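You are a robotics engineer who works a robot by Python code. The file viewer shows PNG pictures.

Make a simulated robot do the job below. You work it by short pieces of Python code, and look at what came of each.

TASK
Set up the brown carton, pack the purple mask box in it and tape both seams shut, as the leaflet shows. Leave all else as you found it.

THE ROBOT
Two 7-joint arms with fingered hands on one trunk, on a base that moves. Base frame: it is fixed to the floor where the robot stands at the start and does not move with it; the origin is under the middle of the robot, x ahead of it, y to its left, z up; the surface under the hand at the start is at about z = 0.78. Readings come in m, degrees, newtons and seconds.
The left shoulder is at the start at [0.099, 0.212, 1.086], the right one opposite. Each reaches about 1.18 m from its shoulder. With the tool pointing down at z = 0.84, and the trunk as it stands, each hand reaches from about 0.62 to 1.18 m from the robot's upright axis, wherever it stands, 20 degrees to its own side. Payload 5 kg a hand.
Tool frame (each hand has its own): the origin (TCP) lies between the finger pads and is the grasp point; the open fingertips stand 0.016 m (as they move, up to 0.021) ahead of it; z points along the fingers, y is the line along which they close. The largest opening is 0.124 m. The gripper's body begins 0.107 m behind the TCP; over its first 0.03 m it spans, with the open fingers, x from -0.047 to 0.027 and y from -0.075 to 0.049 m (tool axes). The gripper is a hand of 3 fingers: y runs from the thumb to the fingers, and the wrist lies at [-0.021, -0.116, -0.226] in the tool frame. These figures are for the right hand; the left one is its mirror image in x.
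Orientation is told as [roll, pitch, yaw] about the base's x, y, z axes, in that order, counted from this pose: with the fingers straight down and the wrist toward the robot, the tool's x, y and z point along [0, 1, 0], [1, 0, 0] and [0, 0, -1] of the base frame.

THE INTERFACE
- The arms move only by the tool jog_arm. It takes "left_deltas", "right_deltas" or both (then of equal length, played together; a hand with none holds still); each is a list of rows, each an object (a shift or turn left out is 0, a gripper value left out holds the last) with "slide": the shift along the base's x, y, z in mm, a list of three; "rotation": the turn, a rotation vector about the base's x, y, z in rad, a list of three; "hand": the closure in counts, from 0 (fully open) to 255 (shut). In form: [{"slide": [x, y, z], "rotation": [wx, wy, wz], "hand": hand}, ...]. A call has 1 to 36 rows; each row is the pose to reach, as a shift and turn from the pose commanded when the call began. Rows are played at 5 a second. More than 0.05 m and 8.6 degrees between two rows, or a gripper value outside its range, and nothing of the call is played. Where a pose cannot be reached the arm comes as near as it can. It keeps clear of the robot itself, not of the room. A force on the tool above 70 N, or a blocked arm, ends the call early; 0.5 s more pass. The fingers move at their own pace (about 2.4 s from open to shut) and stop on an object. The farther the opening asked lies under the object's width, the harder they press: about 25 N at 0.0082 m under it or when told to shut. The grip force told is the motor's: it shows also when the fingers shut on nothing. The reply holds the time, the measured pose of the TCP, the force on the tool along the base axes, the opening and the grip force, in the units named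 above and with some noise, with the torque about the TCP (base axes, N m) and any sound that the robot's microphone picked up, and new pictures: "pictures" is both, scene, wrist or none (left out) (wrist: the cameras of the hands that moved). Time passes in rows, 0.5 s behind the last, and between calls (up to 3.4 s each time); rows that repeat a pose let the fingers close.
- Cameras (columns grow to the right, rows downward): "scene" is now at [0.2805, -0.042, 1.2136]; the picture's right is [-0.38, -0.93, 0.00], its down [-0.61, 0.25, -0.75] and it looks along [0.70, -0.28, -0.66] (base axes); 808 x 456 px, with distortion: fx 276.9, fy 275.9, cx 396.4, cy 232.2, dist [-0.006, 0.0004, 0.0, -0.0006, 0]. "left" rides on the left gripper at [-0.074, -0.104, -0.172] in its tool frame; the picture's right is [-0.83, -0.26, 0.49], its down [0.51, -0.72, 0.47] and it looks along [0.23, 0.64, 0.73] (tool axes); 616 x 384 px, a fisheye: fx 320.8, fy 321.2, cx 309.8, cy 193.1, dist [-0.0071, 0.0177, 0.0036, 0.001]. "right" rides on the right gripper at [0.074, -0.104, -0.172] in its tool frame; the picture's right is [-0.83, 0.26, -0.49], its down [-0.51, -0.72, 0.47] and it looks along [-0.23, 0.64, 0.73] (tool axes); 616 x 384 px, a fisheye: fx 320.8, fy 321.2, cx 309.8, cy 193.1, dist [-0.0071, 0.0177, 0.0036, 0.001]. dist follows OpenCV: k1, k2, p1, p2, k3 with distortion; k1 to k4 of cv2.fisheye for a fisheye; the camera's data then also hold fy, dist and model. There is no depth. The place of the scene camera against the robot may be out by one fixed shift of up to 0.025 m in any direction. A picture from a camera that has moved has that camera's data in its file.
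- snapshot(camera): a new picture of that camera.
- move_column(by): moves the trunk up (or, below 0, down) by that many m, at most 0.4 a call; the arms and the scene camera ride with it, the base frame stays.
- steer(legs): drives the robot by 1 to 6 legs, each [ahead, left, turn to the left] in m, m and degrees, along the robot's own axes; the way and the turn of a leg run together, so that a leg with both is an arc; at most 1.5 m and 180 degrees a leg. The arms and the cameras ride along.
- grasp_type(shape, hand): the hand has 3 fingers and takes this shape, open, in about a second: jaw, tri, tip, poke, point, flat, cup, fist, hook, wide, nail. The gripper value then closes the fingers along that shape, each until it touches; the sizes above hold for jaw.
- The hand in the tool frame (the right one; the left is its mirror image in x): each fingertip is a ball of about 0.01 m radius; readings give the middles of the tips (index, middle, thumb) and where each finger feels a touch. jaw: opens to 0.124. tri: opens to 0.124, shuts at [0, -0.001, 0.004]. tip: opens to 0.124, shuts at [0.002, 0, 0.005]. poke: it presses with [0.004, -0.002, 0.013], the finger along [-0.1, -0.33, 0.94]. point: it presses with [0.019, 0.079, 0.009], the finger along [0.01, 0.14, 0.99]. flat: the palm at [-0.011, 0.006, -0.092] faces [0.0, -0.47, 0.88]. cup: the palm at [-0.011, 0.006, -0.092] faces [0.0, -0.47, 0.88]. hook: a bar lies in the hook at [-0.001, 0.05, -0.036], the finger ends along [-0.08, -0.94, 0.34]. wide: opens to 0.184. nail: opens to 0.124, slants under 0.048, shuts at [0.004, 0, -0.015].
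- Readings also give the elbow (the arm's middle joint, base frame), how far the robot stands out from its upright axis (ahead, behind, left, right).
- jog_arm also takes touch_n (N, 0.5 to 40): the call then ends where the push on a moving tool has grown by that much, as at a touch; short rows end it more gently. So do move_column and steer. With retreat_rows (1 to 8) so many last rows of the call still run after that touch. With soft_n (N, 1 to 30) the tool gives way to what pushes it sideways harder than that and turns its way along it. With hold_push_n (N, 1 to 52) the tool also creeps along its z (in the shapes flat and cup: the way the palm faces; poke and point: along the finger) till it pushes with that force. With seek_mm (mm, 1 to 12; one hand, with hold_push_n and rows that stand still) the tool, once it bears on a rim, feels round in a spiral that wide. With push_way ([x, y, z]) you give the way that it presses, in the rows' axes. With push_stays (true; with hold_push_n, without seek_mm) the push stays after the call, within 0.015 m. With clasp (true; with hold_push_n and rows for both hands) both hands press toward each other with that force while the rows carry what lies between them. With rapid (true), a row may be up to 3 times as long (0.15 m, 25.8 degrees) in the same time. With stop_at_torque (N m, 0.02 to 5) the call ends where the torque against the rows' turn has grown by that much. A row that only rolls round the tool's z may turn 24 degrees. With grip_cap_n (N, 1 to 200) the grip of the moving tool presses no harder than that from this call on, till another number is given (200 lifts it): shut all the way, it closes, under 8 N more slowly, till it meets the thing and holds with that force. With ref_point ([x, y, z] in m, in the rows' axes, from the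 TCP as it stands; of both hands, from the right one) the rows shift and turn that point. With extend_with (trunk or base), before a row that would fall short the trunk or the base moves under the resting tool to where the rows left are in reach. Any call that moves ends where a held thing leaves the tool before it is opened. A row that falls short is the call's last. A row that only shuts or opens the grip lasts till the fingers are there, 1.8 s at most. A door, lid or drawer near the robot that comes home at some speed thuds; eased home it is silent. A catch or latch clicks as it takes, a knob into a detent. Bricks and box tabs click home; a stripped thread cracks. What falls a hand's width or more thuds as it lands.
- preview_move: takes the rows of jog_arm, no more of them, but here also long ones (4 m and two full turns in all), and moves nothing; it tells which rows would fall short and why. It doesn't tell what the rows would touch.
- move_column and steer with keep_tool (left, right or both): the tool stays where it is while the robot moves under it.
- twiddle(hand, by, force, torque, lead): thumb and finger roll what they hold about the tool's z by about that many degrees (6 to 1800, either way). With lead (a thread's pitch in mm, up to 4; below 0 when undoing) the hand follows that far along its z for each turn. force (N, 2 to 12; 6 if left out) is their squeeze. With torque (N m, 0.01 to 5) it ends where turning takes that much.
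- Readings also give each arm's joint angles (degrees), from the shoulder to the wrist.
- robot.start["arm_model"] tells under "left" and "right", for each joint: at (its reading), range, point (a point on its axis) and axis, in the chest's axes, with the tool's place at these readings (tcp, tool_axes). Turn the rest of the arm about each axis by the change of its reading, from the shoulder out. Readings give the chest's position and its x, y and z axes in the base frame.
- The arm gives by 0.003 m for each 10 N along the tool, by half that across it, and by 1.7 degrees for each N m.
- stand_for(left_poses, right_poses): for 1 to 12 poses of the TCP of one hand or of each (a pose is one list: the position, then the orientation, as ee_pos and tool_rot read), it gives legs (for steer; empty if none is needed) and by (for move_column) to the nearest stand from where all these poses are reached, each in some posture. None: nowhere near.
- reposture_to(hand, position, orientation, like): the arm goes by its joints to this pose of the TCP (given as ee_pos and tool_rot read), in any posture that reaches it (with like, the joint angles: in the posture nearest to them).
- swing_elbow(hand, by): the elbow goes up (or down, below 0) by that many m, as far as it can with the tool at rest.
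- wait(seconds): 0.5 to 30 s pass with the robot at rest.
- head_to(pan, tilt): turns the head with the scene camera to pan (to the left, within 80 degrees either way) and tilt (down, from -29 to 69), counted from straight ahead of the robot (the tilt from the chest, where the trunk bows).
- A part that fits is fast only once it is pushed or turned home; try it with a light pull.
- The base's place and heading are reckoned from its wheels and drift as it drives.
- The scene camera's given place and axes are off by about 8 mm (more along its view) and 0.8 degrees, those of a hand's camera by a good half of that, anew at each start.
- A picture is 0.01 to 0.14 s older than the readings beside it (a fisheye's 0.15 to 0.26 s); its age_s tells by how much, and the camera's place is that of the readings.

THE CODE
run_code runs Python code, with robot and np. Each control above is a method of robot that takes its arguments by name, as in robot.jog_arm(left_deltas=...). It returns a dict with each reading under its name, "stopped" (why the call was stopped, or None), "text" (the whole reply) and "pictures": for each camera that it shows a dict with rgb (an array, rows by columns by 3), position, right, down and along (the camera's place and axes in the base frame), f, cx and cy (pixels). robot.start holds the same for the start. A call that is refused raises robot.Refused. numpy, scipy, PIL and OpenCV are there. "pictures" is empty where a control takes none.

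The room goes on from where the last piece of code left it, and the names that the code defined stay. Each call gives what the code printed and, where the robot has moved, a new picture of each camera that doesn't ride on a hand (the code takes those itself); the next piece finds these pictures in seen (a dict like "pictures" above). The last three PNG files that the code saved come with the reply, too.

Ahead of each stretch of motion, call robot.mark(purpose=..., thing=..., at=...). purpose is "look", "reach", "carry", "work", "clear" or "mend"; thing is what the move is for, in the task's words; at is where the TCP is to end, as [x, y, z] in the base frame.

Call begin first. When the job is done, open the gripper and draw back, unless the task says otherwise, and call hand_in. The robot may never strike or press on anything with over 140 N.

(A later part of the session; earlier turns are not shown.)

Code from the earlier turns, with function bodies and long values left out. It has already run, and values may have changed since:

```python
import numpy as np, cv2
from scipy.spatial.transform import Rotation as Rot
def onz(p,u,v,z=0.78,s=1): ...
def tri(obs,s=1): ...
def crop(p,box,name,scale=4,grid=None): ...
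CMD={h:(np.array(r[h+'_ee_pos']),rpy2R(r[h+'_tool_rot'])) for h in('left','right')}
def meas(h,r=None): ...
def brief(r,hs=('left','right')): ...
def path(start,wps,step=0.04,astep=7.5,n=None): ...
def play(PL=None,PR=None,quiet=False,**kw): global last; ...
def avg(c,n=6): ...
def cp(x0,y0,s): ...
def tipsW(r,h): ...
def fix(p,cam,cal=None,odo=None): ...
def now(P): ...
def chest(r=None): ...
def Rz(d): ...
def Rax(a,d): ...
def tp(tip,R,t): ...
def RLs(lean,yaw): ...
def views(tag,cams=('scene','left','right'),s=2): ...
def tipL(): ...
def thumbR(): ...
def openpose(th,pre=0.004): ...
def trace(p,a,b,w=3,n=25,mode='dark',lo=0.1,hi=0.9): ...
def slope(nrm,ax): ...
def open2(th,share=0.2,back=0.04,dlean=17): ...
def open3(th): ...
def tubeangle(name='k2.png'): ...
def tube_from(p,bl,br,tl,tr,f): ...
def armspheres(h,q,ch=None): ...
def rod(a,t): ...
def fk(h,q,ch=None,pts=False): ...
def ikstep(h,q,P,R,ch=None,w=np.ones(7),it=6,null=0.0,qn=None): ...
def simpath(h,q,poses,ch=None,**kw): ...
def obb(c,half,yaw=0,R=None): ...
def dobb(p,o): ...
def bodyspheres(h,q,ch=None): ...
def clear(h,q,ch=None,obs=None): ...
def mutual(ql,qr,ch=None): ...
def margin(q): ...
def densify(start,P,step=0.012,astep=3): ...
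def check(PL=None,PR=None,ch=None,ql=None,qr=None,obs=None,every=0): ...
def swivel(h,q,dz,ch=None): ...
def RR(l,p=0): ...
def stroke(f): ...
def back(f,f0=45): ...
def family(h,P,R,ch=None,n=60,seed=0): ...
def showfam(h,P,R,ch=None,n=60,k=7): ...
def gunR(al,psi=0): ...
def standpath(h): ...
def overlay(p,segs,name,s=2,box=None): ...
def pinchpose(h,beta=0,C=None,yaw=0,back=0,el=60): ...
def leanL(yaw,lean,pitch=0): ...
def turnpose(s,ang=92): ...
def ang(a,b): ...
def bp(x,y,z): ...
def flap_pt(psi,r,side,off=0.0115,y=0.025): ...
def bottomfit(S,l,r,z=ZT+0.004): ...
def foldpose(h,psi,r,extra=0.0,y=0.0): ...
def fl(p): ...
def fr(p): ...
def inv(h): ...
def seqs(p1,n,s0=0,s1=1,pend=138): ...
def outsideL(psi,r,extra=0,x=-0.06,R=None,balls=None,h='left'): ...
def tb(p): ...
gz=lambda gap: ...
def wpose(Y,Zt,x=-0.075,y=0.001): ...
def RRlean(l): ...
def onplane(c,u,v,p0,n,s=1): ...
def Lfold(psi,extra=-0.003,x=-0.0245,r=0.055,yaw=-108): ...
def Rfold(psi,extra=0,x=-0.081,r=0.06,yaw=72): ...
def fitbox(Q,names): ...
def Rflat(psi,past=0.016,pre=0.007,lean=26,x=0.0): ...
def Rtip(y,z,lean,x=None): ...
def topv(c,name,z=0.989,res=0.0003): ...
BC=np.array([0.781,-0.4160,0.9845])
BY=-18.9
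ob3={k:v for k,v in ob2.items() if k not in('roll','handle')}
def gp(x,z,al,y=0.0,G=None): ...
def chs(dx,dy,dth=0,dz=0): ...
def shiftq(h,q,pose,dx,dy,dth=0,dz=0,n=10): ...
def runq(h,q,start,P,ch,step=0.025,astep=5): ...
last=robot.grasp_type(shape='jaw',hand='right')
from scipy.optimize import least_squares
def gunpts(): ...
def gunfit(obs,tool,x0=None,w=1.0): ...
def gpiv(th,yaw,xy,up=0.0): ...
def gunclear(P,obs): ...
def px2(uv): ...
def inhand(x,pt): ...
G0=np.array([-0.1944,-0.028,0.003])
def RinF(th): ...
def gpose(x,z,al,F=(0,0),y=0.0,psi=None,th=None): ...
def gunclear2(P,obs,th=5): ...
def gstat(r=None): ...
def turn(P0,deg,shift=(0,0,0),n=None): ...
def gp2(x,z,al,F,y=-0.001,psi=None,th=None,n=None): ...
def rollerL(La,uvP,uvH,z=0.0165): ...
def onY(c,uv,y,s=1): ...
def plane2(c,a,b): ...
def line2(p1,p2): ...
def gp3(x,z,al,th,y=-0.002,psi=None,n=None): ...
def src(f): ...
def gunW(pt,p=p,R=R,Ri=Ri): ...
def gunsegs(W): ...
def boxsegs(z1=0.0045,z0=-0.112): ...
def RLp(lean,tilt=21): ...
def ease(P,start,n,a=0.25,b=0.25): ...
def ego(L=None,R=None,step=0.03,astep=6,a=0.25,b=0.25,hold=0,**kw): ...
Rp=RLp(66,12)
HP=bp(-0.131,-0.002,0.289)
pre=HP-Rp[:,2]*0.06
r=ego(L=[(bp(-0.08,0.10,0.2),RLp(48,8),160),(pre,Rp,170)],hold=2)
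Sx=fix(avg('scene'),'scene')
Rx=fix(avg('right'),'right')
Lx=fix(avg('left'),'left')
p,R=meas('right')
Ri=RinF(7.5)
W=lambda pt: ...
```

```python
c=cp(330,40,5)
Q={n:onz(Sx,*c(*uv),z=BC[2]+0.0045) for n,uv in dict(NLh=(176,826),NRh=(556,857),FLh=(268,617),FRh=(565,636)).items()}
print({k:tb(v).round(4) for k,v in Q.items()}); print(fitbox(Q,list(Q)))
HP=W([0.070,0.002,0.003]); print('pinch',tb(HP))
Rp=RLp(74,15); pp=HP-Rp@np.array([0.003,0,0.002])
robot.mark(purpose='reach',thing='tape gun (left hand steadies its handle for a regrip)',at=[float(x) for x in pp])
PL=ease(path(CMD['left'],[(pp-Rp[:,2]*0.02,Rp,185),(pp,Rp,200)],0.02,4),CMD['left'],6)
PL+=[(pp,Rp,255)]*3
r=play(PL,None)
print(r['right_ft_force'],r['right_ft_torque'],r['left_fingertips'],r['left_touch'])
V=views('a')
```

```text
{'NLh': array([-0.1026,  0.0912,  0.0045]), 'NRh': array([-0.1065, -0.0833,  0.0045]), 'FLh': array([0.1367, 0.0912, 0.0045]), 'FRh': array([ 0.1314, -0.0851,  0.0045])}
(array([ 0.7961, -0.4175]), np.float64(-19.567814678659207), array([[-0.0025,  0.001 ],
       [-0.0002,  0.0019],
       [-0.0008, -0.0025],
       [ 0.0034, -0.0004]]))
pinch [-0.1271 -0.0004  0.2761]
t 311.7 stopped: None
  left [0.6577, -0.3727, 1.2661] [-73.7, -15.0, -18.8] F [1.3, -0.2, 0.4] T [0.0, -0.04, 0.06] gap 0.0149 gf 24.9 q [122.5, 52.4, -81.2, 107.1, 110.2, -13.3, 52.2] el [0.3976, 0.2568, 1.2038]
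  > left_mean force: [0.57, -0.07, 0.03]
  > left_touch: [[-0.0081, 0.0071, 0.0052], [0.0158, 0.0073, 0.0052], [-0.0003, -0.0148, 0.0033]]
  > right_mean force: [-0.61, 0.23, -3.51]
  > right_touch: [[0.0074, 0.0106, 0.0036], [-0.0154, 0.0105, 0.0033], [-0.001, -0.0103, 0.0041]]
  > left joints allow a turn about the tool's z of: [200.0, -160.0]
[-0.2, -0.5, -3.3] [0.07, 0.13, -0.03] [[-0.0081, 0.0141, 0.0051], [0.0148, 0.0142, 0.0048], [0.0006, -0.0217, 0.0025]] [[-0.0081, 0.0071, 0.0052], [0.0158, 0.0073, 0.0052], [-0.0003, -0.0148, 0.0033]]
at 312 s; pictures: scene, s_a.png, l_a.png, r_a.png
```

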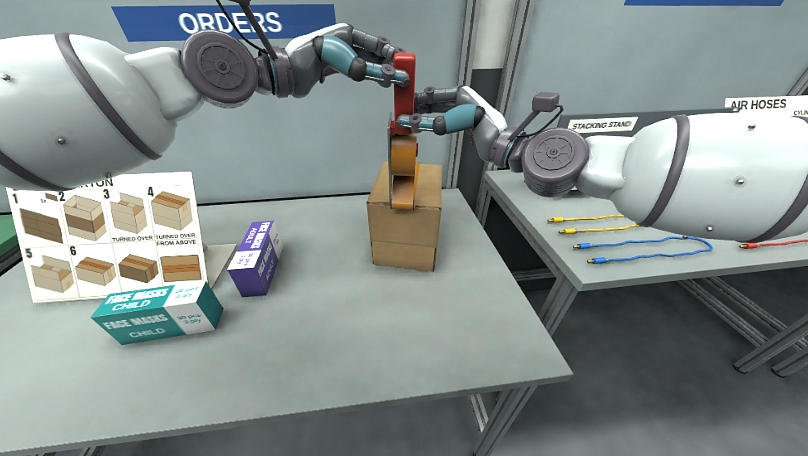

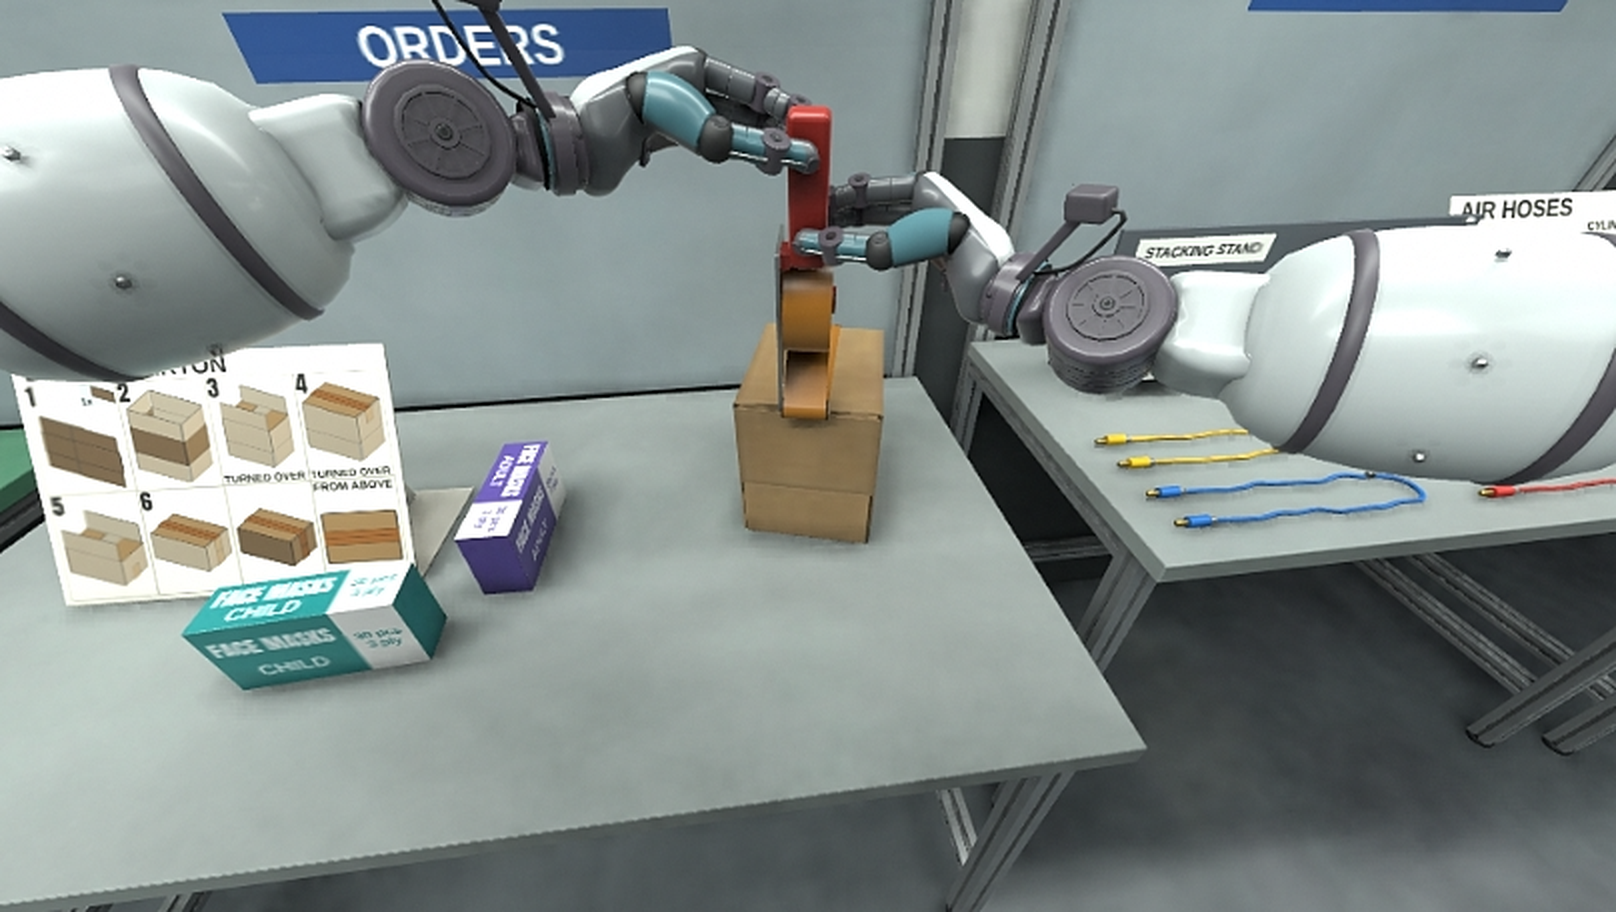

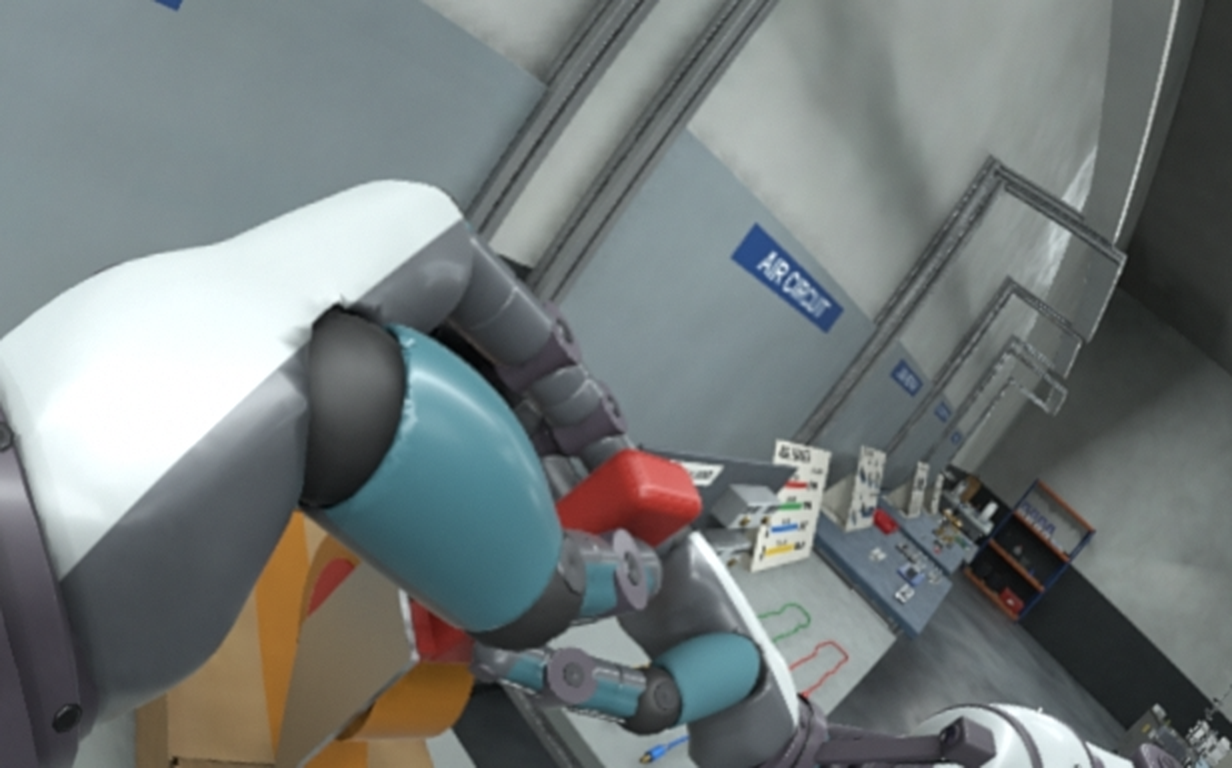

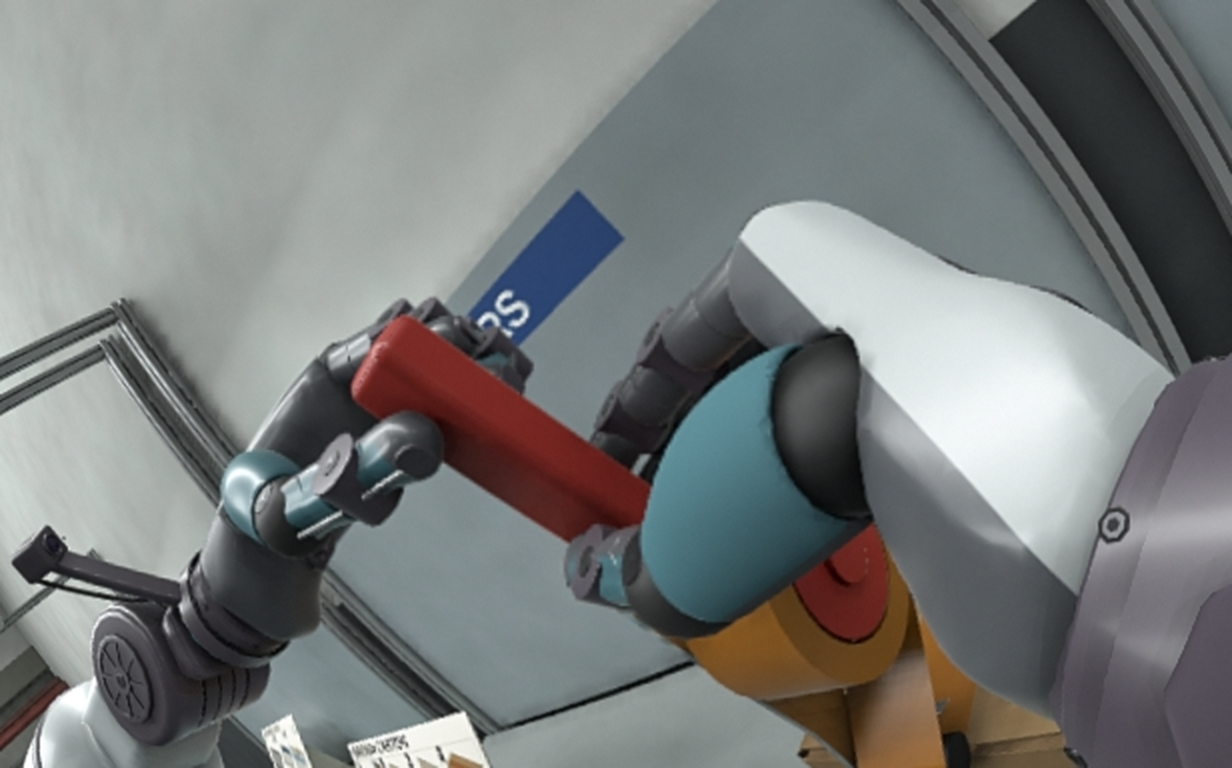

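```python
robot.mark(purpose='reach',thing='tape gun (right hand regrips it by the roll)',at=[float(x) for x in W([-0.0891,0.0316,-0.008])])
r=robot.grasp_type(shape='wide',hand='right'); last=r; brief(r); print(r['left_fingertips'],r['right_fingertips'])
V=views('a')
```

```text
t 312.6 stopped: None
  left [0.6575, -0.371, 1.2646] [-74.2, -15.0, -18.8] F [0.4, 0.1, -0.2] T [0.03, 0.1, 0.03] gap 0.0145 gf 25.5 q [121.8, 52.4, -80.7, 107.0, 110.7, -13.3, 51.5] el [0.3974, 0.2591, 1.2011]
  right [0.6693, -0.3823, 1.1968] [85.7, -16.8, -17.2] F [-0.2, -0.4, -0.2] T [0.01, -0.02, 0.01] gap 0.1732 gf 0.0 q [126.4, 54.7, -100.6, 113.6, 133.1, 18.2, 31.4] el [0.1771, -0.8707, 1.2129]
  > left_touch: [[-0.0082, 0.0087, 0.0058], [0.0139, 0.0051, 0.0032], [-0.0013, -0.0156, 0.0033]]
[[-0.0074, 0.0151, 0.0051], [0.0158, 0.0119, 0.0045], [-0.0021, -0.0226, 0.0029]] [[0.0083, 0.0958, -0.0152], [-0.0162, 0.0959, -0.0142], [-0.0022, -0.0996, -0.0142]]
at 313 s; pictures: scene, s_a.png, l_a.png, r_a.png
```

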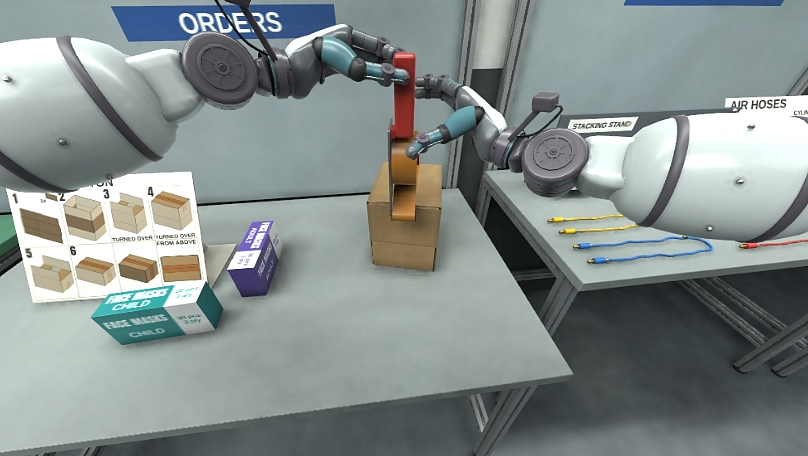

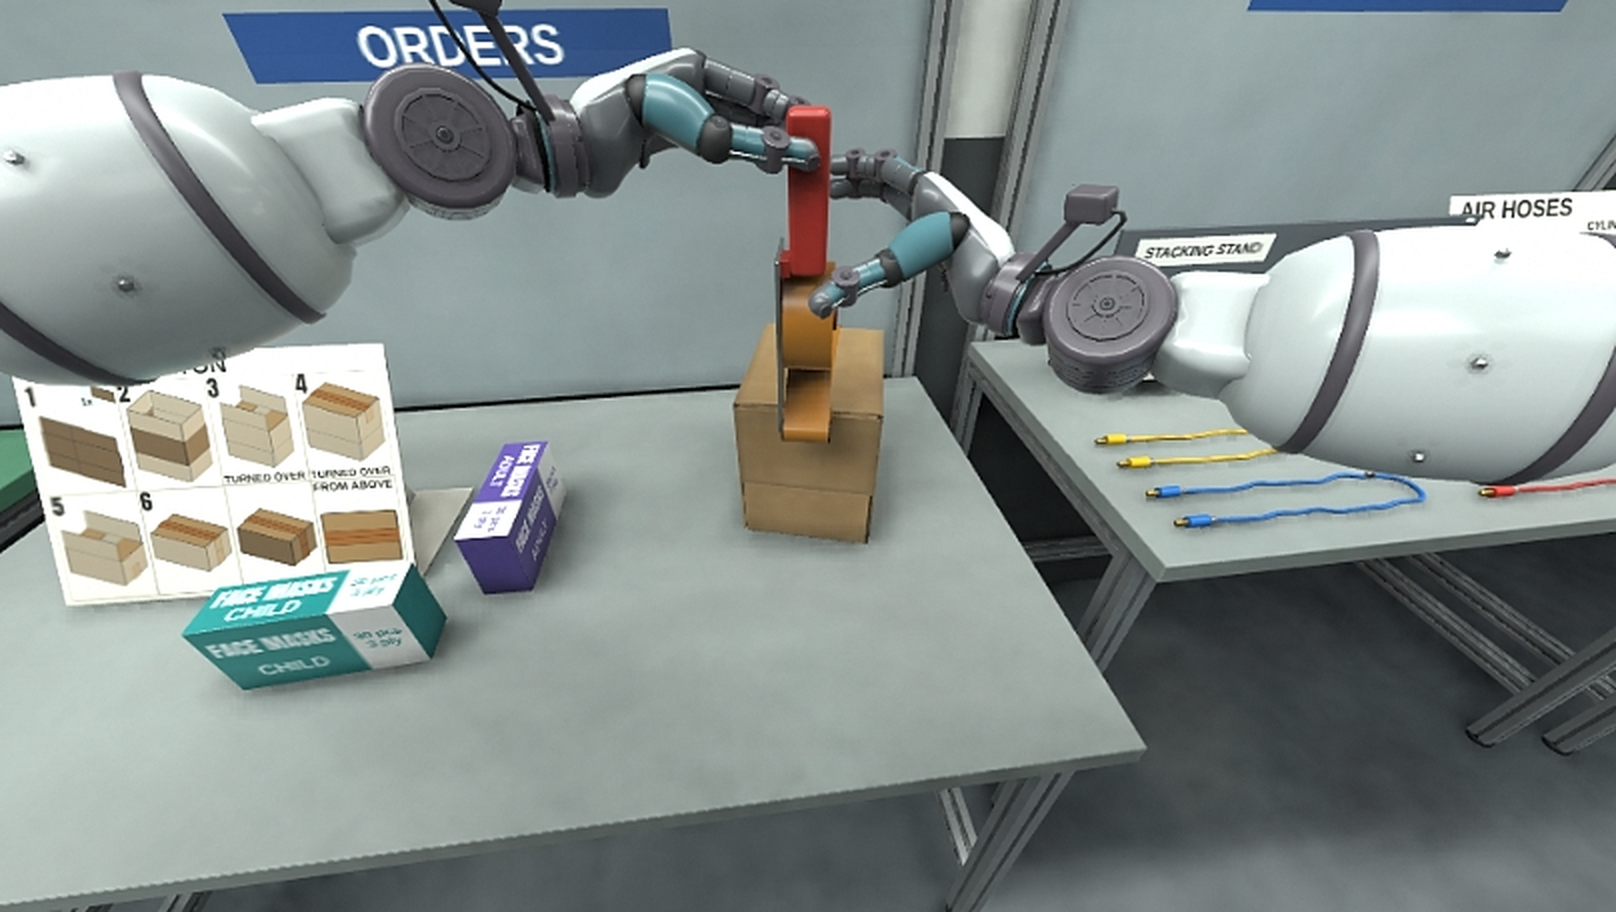

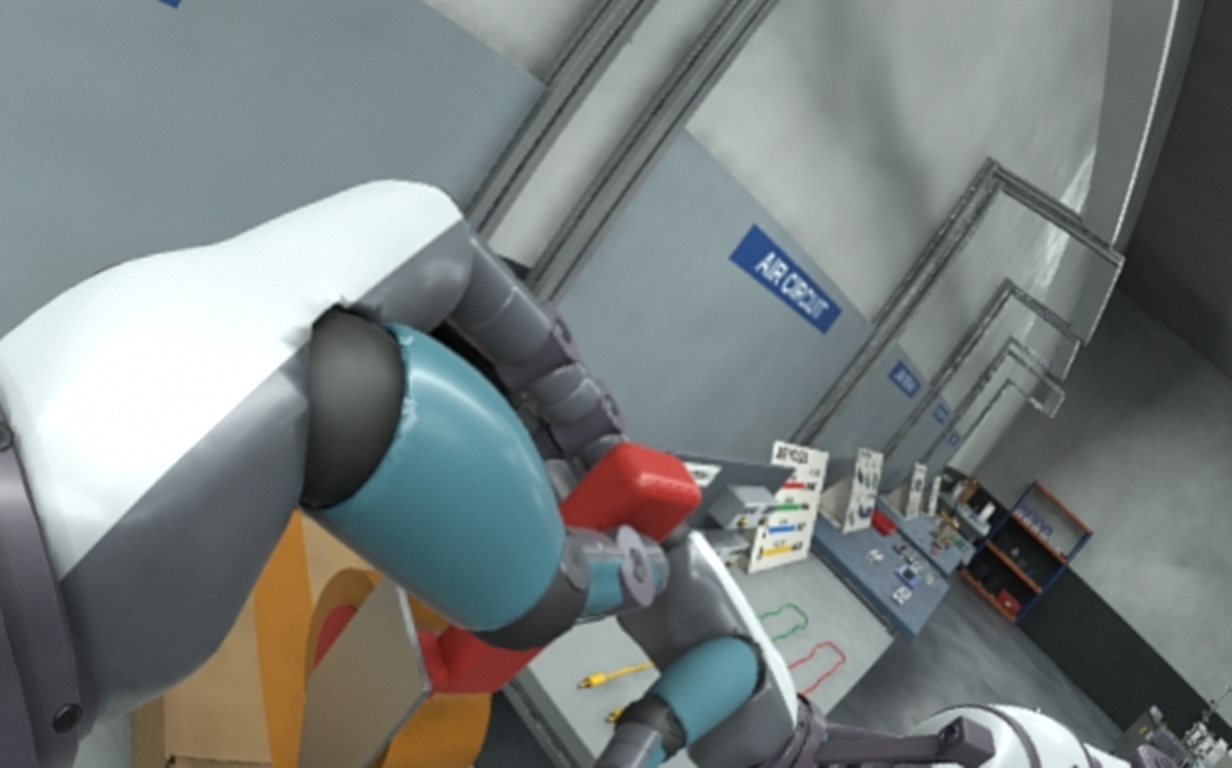

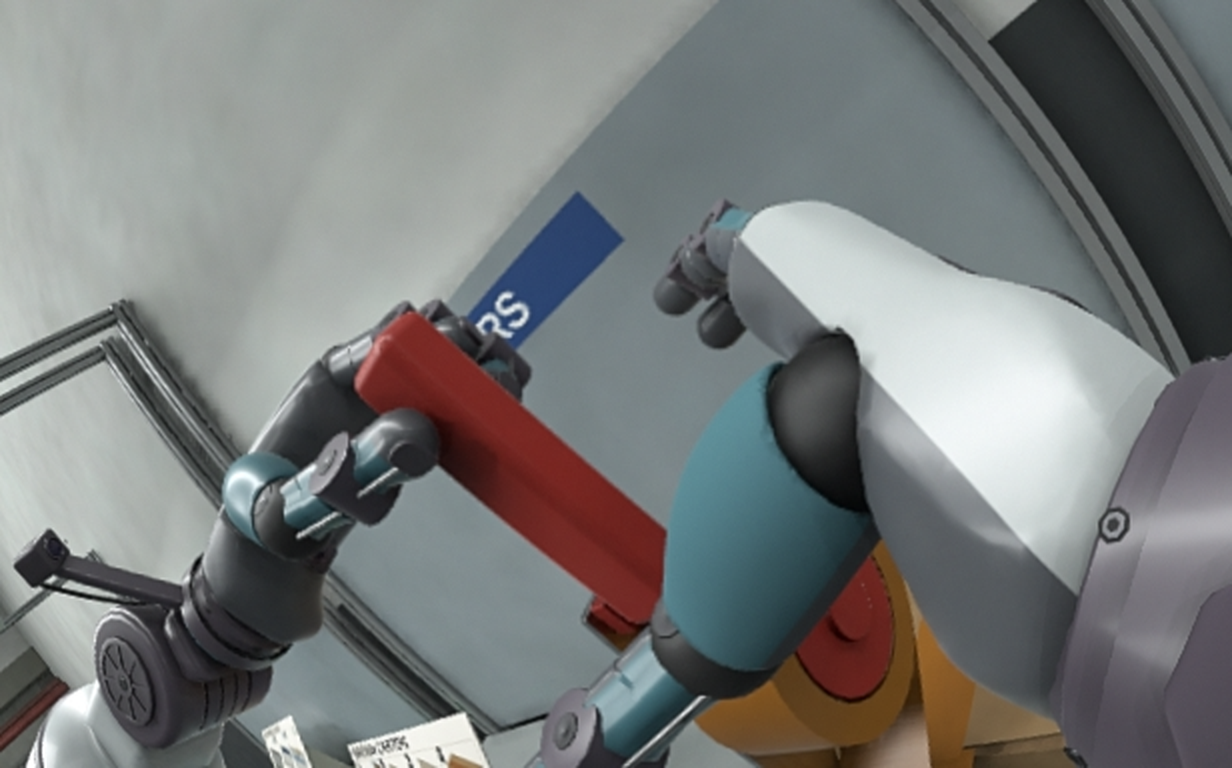

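```python
BC0,BY0=BC.copy(),BY
ctr=bp(-0.085,-0.001,0.122)
Rr=gunR(114,BY); pre=ctr-Rr[:,2]*0.030+Rr[:,0]*0.002
PR=ease(path(CMD['right'],[(pre,Rr,10)],0.03,6),CMD['right'],10)
o=check(None,PR,obs=ob3)
robot.mark(purpose='reach',thing='tape gun (right hand regrips it by the roll)',at=[float(x) for x in ctr])
r=play(None,PR+[PR[-1]]*2); print(r['left_ft_force'],r['left_ft_torque'],r['left_fingertips'],r['right_fingertips'])
V=views('a')
```

```text
right n 10 err 0.0000@8 clear 0.086 palm2-carton@9 margin (1, 5) @ 8 qend [ 138.   53. -118.  110.  163.    8.   44.] elbow [ 0.18 -0.86  1.26]
mutual 0.174 palm2 palm2
t 316.1 stopped: None
  right [0.6905, -0.4182, 1.1084] [90.4, 23.1, -18.6] F [-0.2, -0.6, -0.2] T [0.0, 0.01, 0.03] gap 0.1753 gf 0.1 q [141.6, 51.8, -122.5, 110.6, 147.1, 9.1, 60.4] el [0.1855, -0.8603, 1.2776]
  > left_mean force: [0.07, -0.11, -3.93]
  > left_touch: [[-0.0087, 0.0079, 0.0049], [0.0143, 0.0064, 0.0052], [0.0004, -0.0156, 0.003]]
  > right_mean force: [-0.32, -0.21, -0.12]
  > right joints allow a turn about the tool's z of: [140.0, -340.0]
[0.6, -0.1, -4.0] [0.11, 0.15, 0.04] [[-0.0081, 0.0151, 0.0051], [0.0152, 0.0125, 0.0043], [-0.0011, -0.022, 0.0028]] [[0.0081, 0.0978, -0.0158], [-0.0158, 0.098, -0.016], [-0.0003, -0.0992, -0.0167]]
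at 316 s; pictures: scene, s_a.png, l_a.png, r_a.png
```

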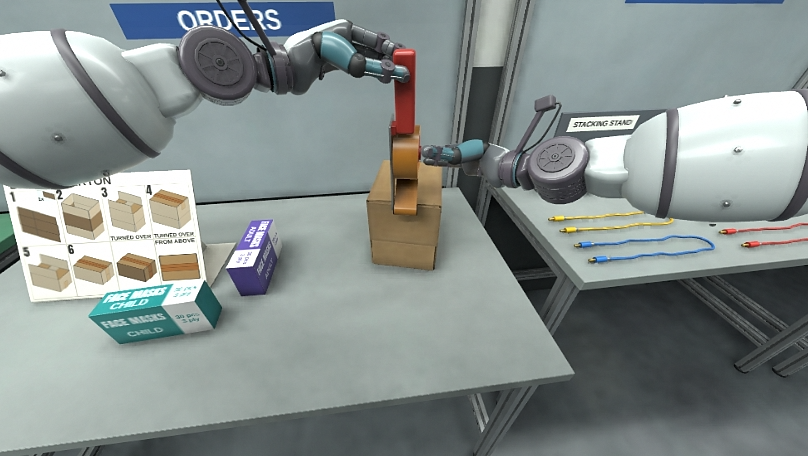

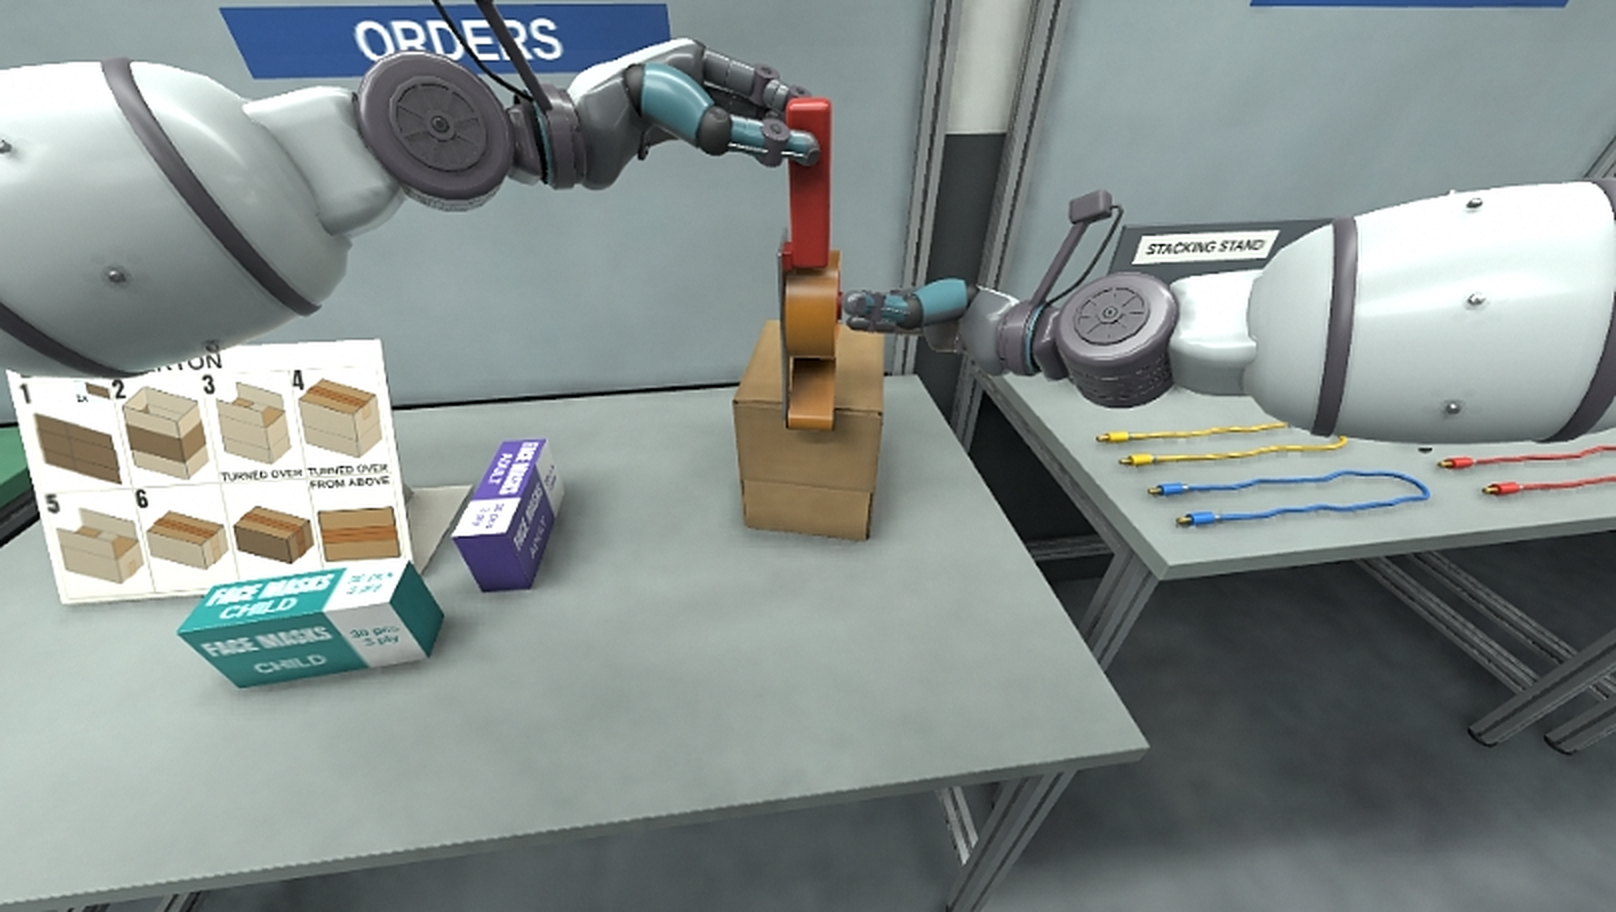

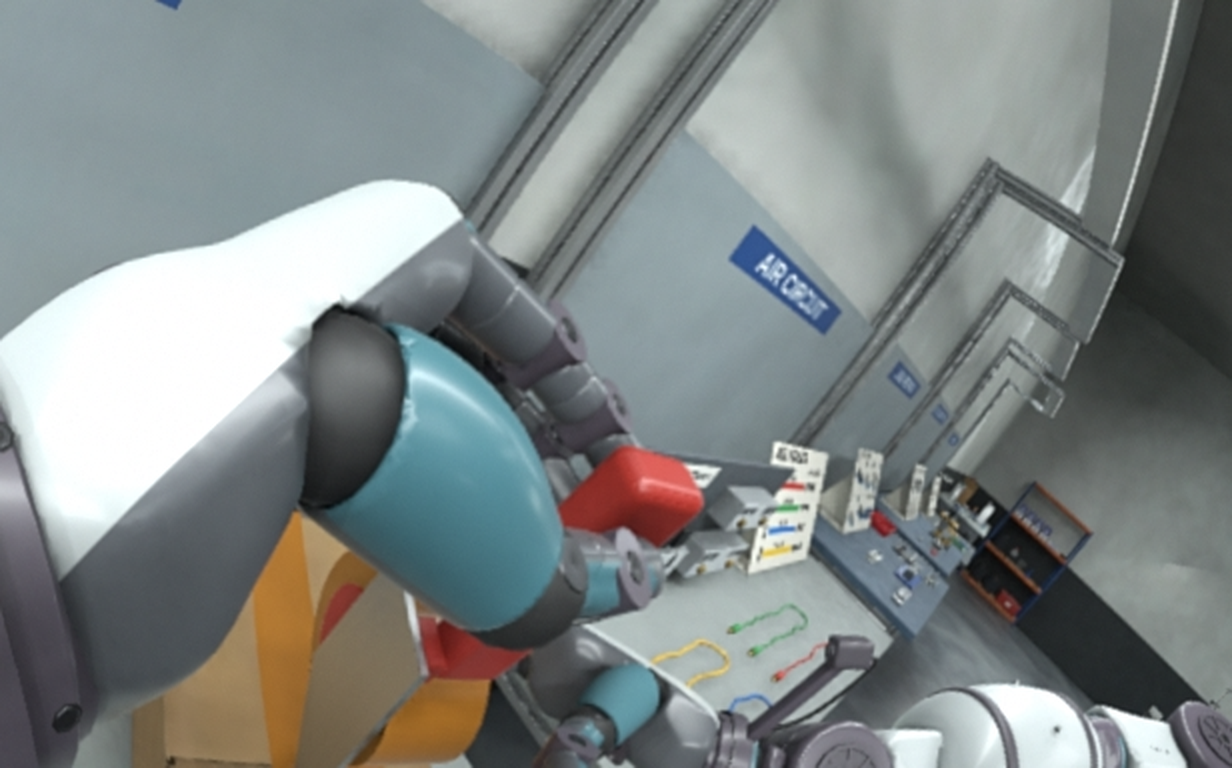

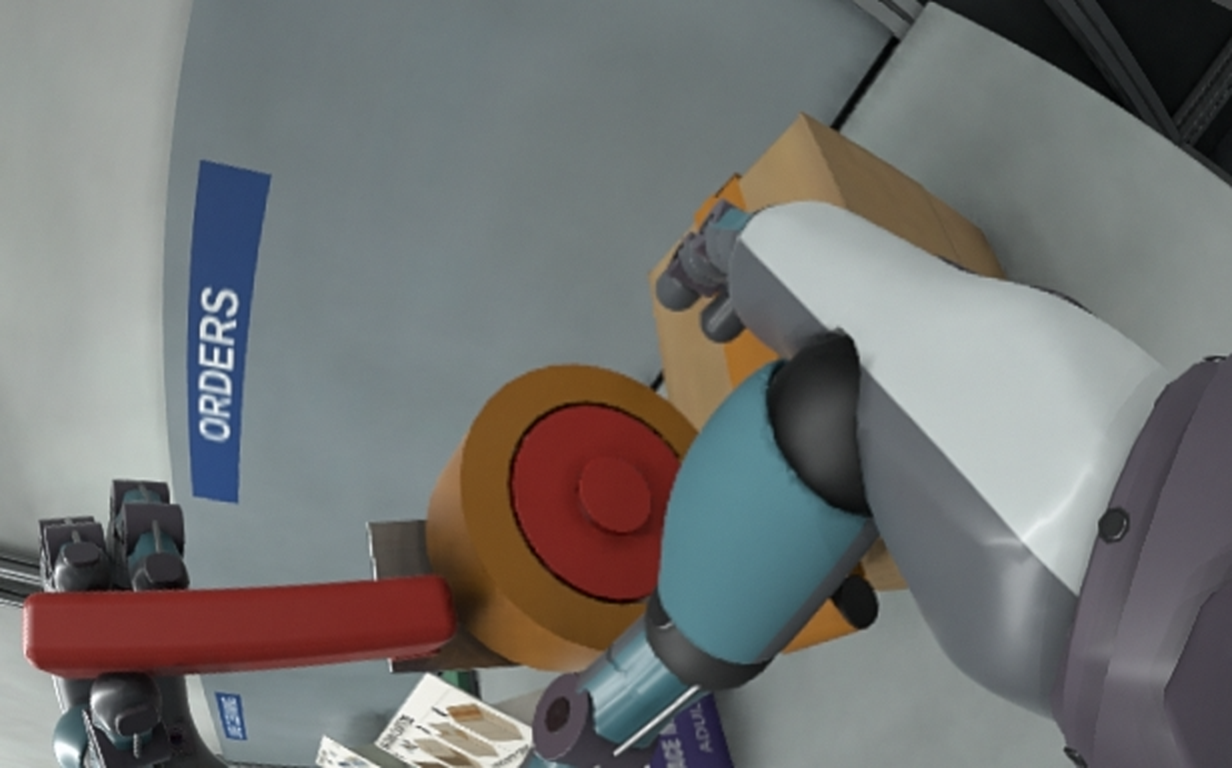

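```python
Sx=fix(avg('scene'),'scene'); Rx=fix(avg('right'),'right'); Lx=fix(avg('left'),'left')
crop(Sx,(355,40,455,280),'o1.png',6,grid=20)
crop(Rx,(170,160,460,360),'o2.png',5,grid=20)
```

```text
at 316 s; pictures: o1.png, o2.png
```

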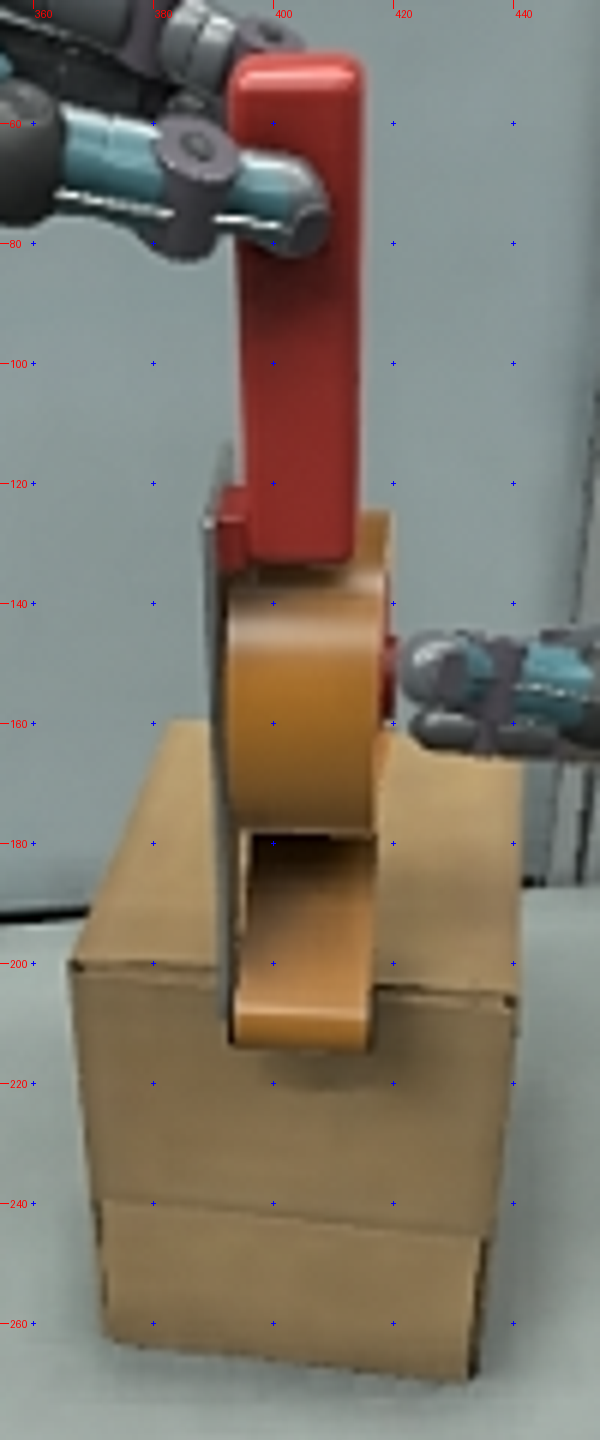

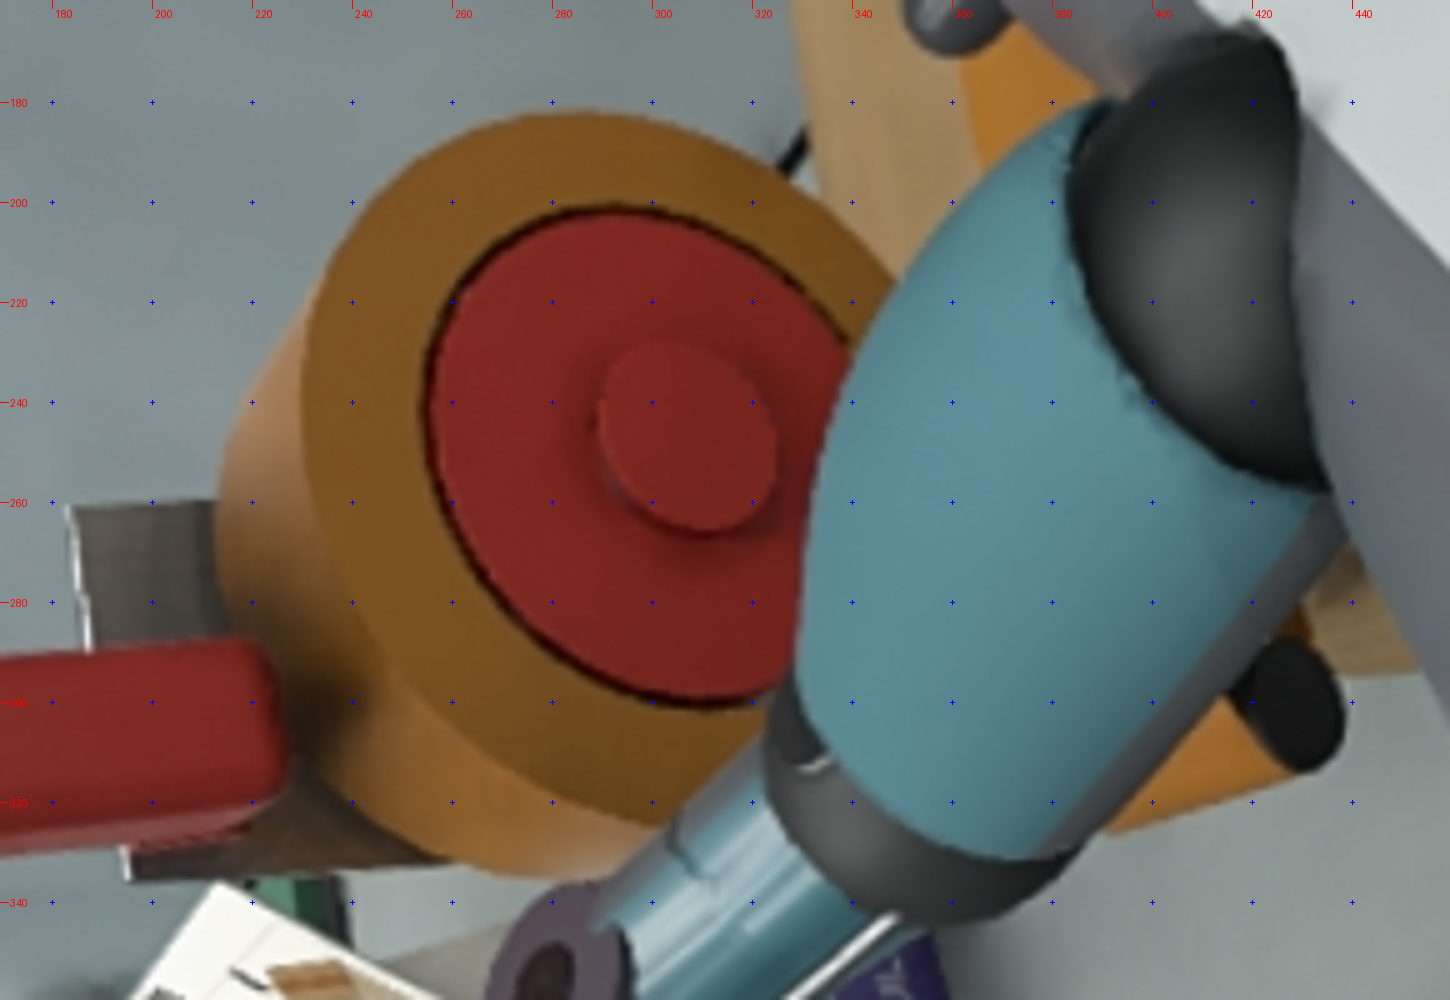

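```python
cs=cp(355,40,6); cr=cp(170,160,5)
cap,e1=tri([(Sx,*cs(397,677)),(Rx,*cr(688,436))]); rol,e2=tri([(Sx,*cs(373,1020)),(Rx,*cr(1296,704))]); rear,e3=tri([(Sx,*cs(362,66)),(Rx,12.5,314.5)])
print('cap',tb(cap).round(4),e1,'roller',tb(rol).round(4),e2,'rear',tb(rear).round(4),e3)
outer=[(575,108),(440,147),(352,225),(312,310),(301,400),(320,540),(360,640),(440,730),(550,795),(645,826),(700,130),(790,180),(893,278)]
inner=[(610,205),(500,243),(445,310),(425,410),(445,520),(500,615),(600,686),(710,708),(720,233),(800,290),(850,345)]
def circfit(pts,y0):
    n=Rz(BY)[:,1]; P=np.array([tb(onplane(Rx,*cr(*q),bp(0,y0,0),n)) for q in pts])[:,[0,2]]
    s=least_squares(lambda x:np.linalg.norm(P-x[:2],axis=1)-x[2],[*P.mean(0),0.05]); return s.x.round(4),np.abs(s.fun).max().round(4)
for y0 in (-0.022,-0.026,-0.03): print(y0,circfit(outer,y0),circfit(inner,y0))
for nm,uv in (('faceR',(384,660)),('faceL',(228,660)),('topR',(390,513)),('botR',(373,833)),('botL',(240,830))):
    print(nm,[tb(onplane(Sx,*cs(*uv),bp(x,0,0),Rz(BY)[:,0])).round(4) for x in (-0.135,-0.085)])
p,R=meas('right'); print('TCP',tb(p))
Q={n:onz(Sx,*cs(*uv),z=BC[2]+0.0045) for n,uv in dict(NLh=(70,958),NRh=(520,996),FLh=(170,717)).items()}
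Q['FRh']=onz(Rx,*[(x+0.5)/2-0.5 for x in (803,112)],z=BC[2]+0.0045)
print({k:tb(v).round(4) for k,v in Q.items()}); print(fitbox(Q,list(Q)))
```

```text
cap [-0.079  -0.0309  0.1235] [0.0003, 0.0003] roller [-0.1198 -0.031   0.0082] [0.0011, 0.0011] rear [-0.1412 -0.0189  0.305 ] [0.0007, 0.0007]
-0.022 (array([-0.0772,  0.1208,  0.0563]), np.float64(0.0011)) (array([-0.077 ,  0.1206,  0.0389]), np.float64(0.0006))
-0.026 (array([-0.0788,  0.1232,  0.0551]), np.float64(0.0011)) (array([-0.0786,  0.123 ,  0.0381]), np.float64(0.0006))
-0.03 (array([-0.0804,  0.1255,  0.0539]), np.float64(0.0011)) (array([-0.0803,  0.1253,  0.0373]), np.float64(0.0006))
faceR [array([-0.135 , -0.0298,  0.1503]), array([-0.085 , -0.0267,  0.1313])]
faceL [array([-0.135 ,  0.0187,  0.1481]), array([-0.085 ,  0.0267,  0.1289])]
topR [array([-0.135 , -0.0298,  0.1943]), array([-0.085 , -0.0267,  0.1798])]
botR [array([-0.135 , -0.0285,  0.0918]), array([-0.085 , -0.0253,  0.0669])]
botL [array([-0.135 ,  0.0156,  0.0901]), array([-0.085 ,  0.0233,  0.0651])]
TCP [-0.0849 -0.0314  0.1239]
{'NLh': array([-0.083 ,  0.0919,  0.0045]), 'NRh': array([-0.0887, -0.0836,  0.0045]), 'FLh': array([0.1575, 0.0956, 0.0045]), 'FRh': array([ 0.1455, -0.0862,  0.0045])}
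(array([ 0.8135, -0.4225]), np.float64(-19.805691995211948), array([[-0.0033,  0.0021],
       [ 0.0003,  0.0035],
       [-0.0043, -0.0055],
       [ 0.0073, -0.0002]]))
at 316 s; pictures: none, as the robot has not moved
```

```python
Rr=gunR(111,BY+3); face=bp(-0.0787,-0.026,0.1231); pg=face+Rr[:,2]*0.0135+Rr[:,0]*0.002
robot.mark(purpose='reach',thing='tape gun (right hand regrips it by the roll)',at=[float(x) for x in pg])
PR=ease(path(CMD['right'],[(pg,Rr,75)],0.01,2),CMD['right'],4)+[(pg,Rr,255)]*4
r=play(None,PR); print(r['left_ft_force'],r['left_ft_torque'],r['left_fingertips'],r['right_fingertips'])
V=views('a')
```

```text
t 319.3 stopped: None
  right [0.7023, -0.402, 1.1106] [90.1, 20.0, -16.0] F [0.4, 0.5, 0.1] T [-0.03, 0.05, -0.07] gap 0.1074 gf 25.3 q [136.0, 50.9, -116.1, 107.9, 142.5, 6.7, 59.7] el [0.1969, -0.8538, 1.2527]
  > left_mean force: [-0.05, -0.02, -3.9]
  > left_touch: [[-0.0082, 0.0078, 0.0048], [0.0144, 0.0051, 0.0045], [0.0011, -0.015, 0.0032]]
  > right_mean force: [0.06, 0.23, 0.0]
  > right_touch: [[0.009, 0.0524, -0.0165], [-0.0127, 0.0528, 0.0049], [0.0024, -0.0529, -0.0139]]
  > right joints allow a turn about the tool's z of: [140.0, -360.0]
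[0.2, -1.0, -4.2] [0.05, 0.19, 0.07] [[-0.0081, 0.0151, 0.0051], [0.0152, 0.0125, 0.0043], [0.0008, -0.0221, 0.003]] [[0.0074, 0.0599, 0.0053], [-0.0159, 0.0599, 0.005], [0.0002, -0.0614, 0.0046]]
at 319 s; pictures: scene, s_a.png, l_a.png, r_a.png
```

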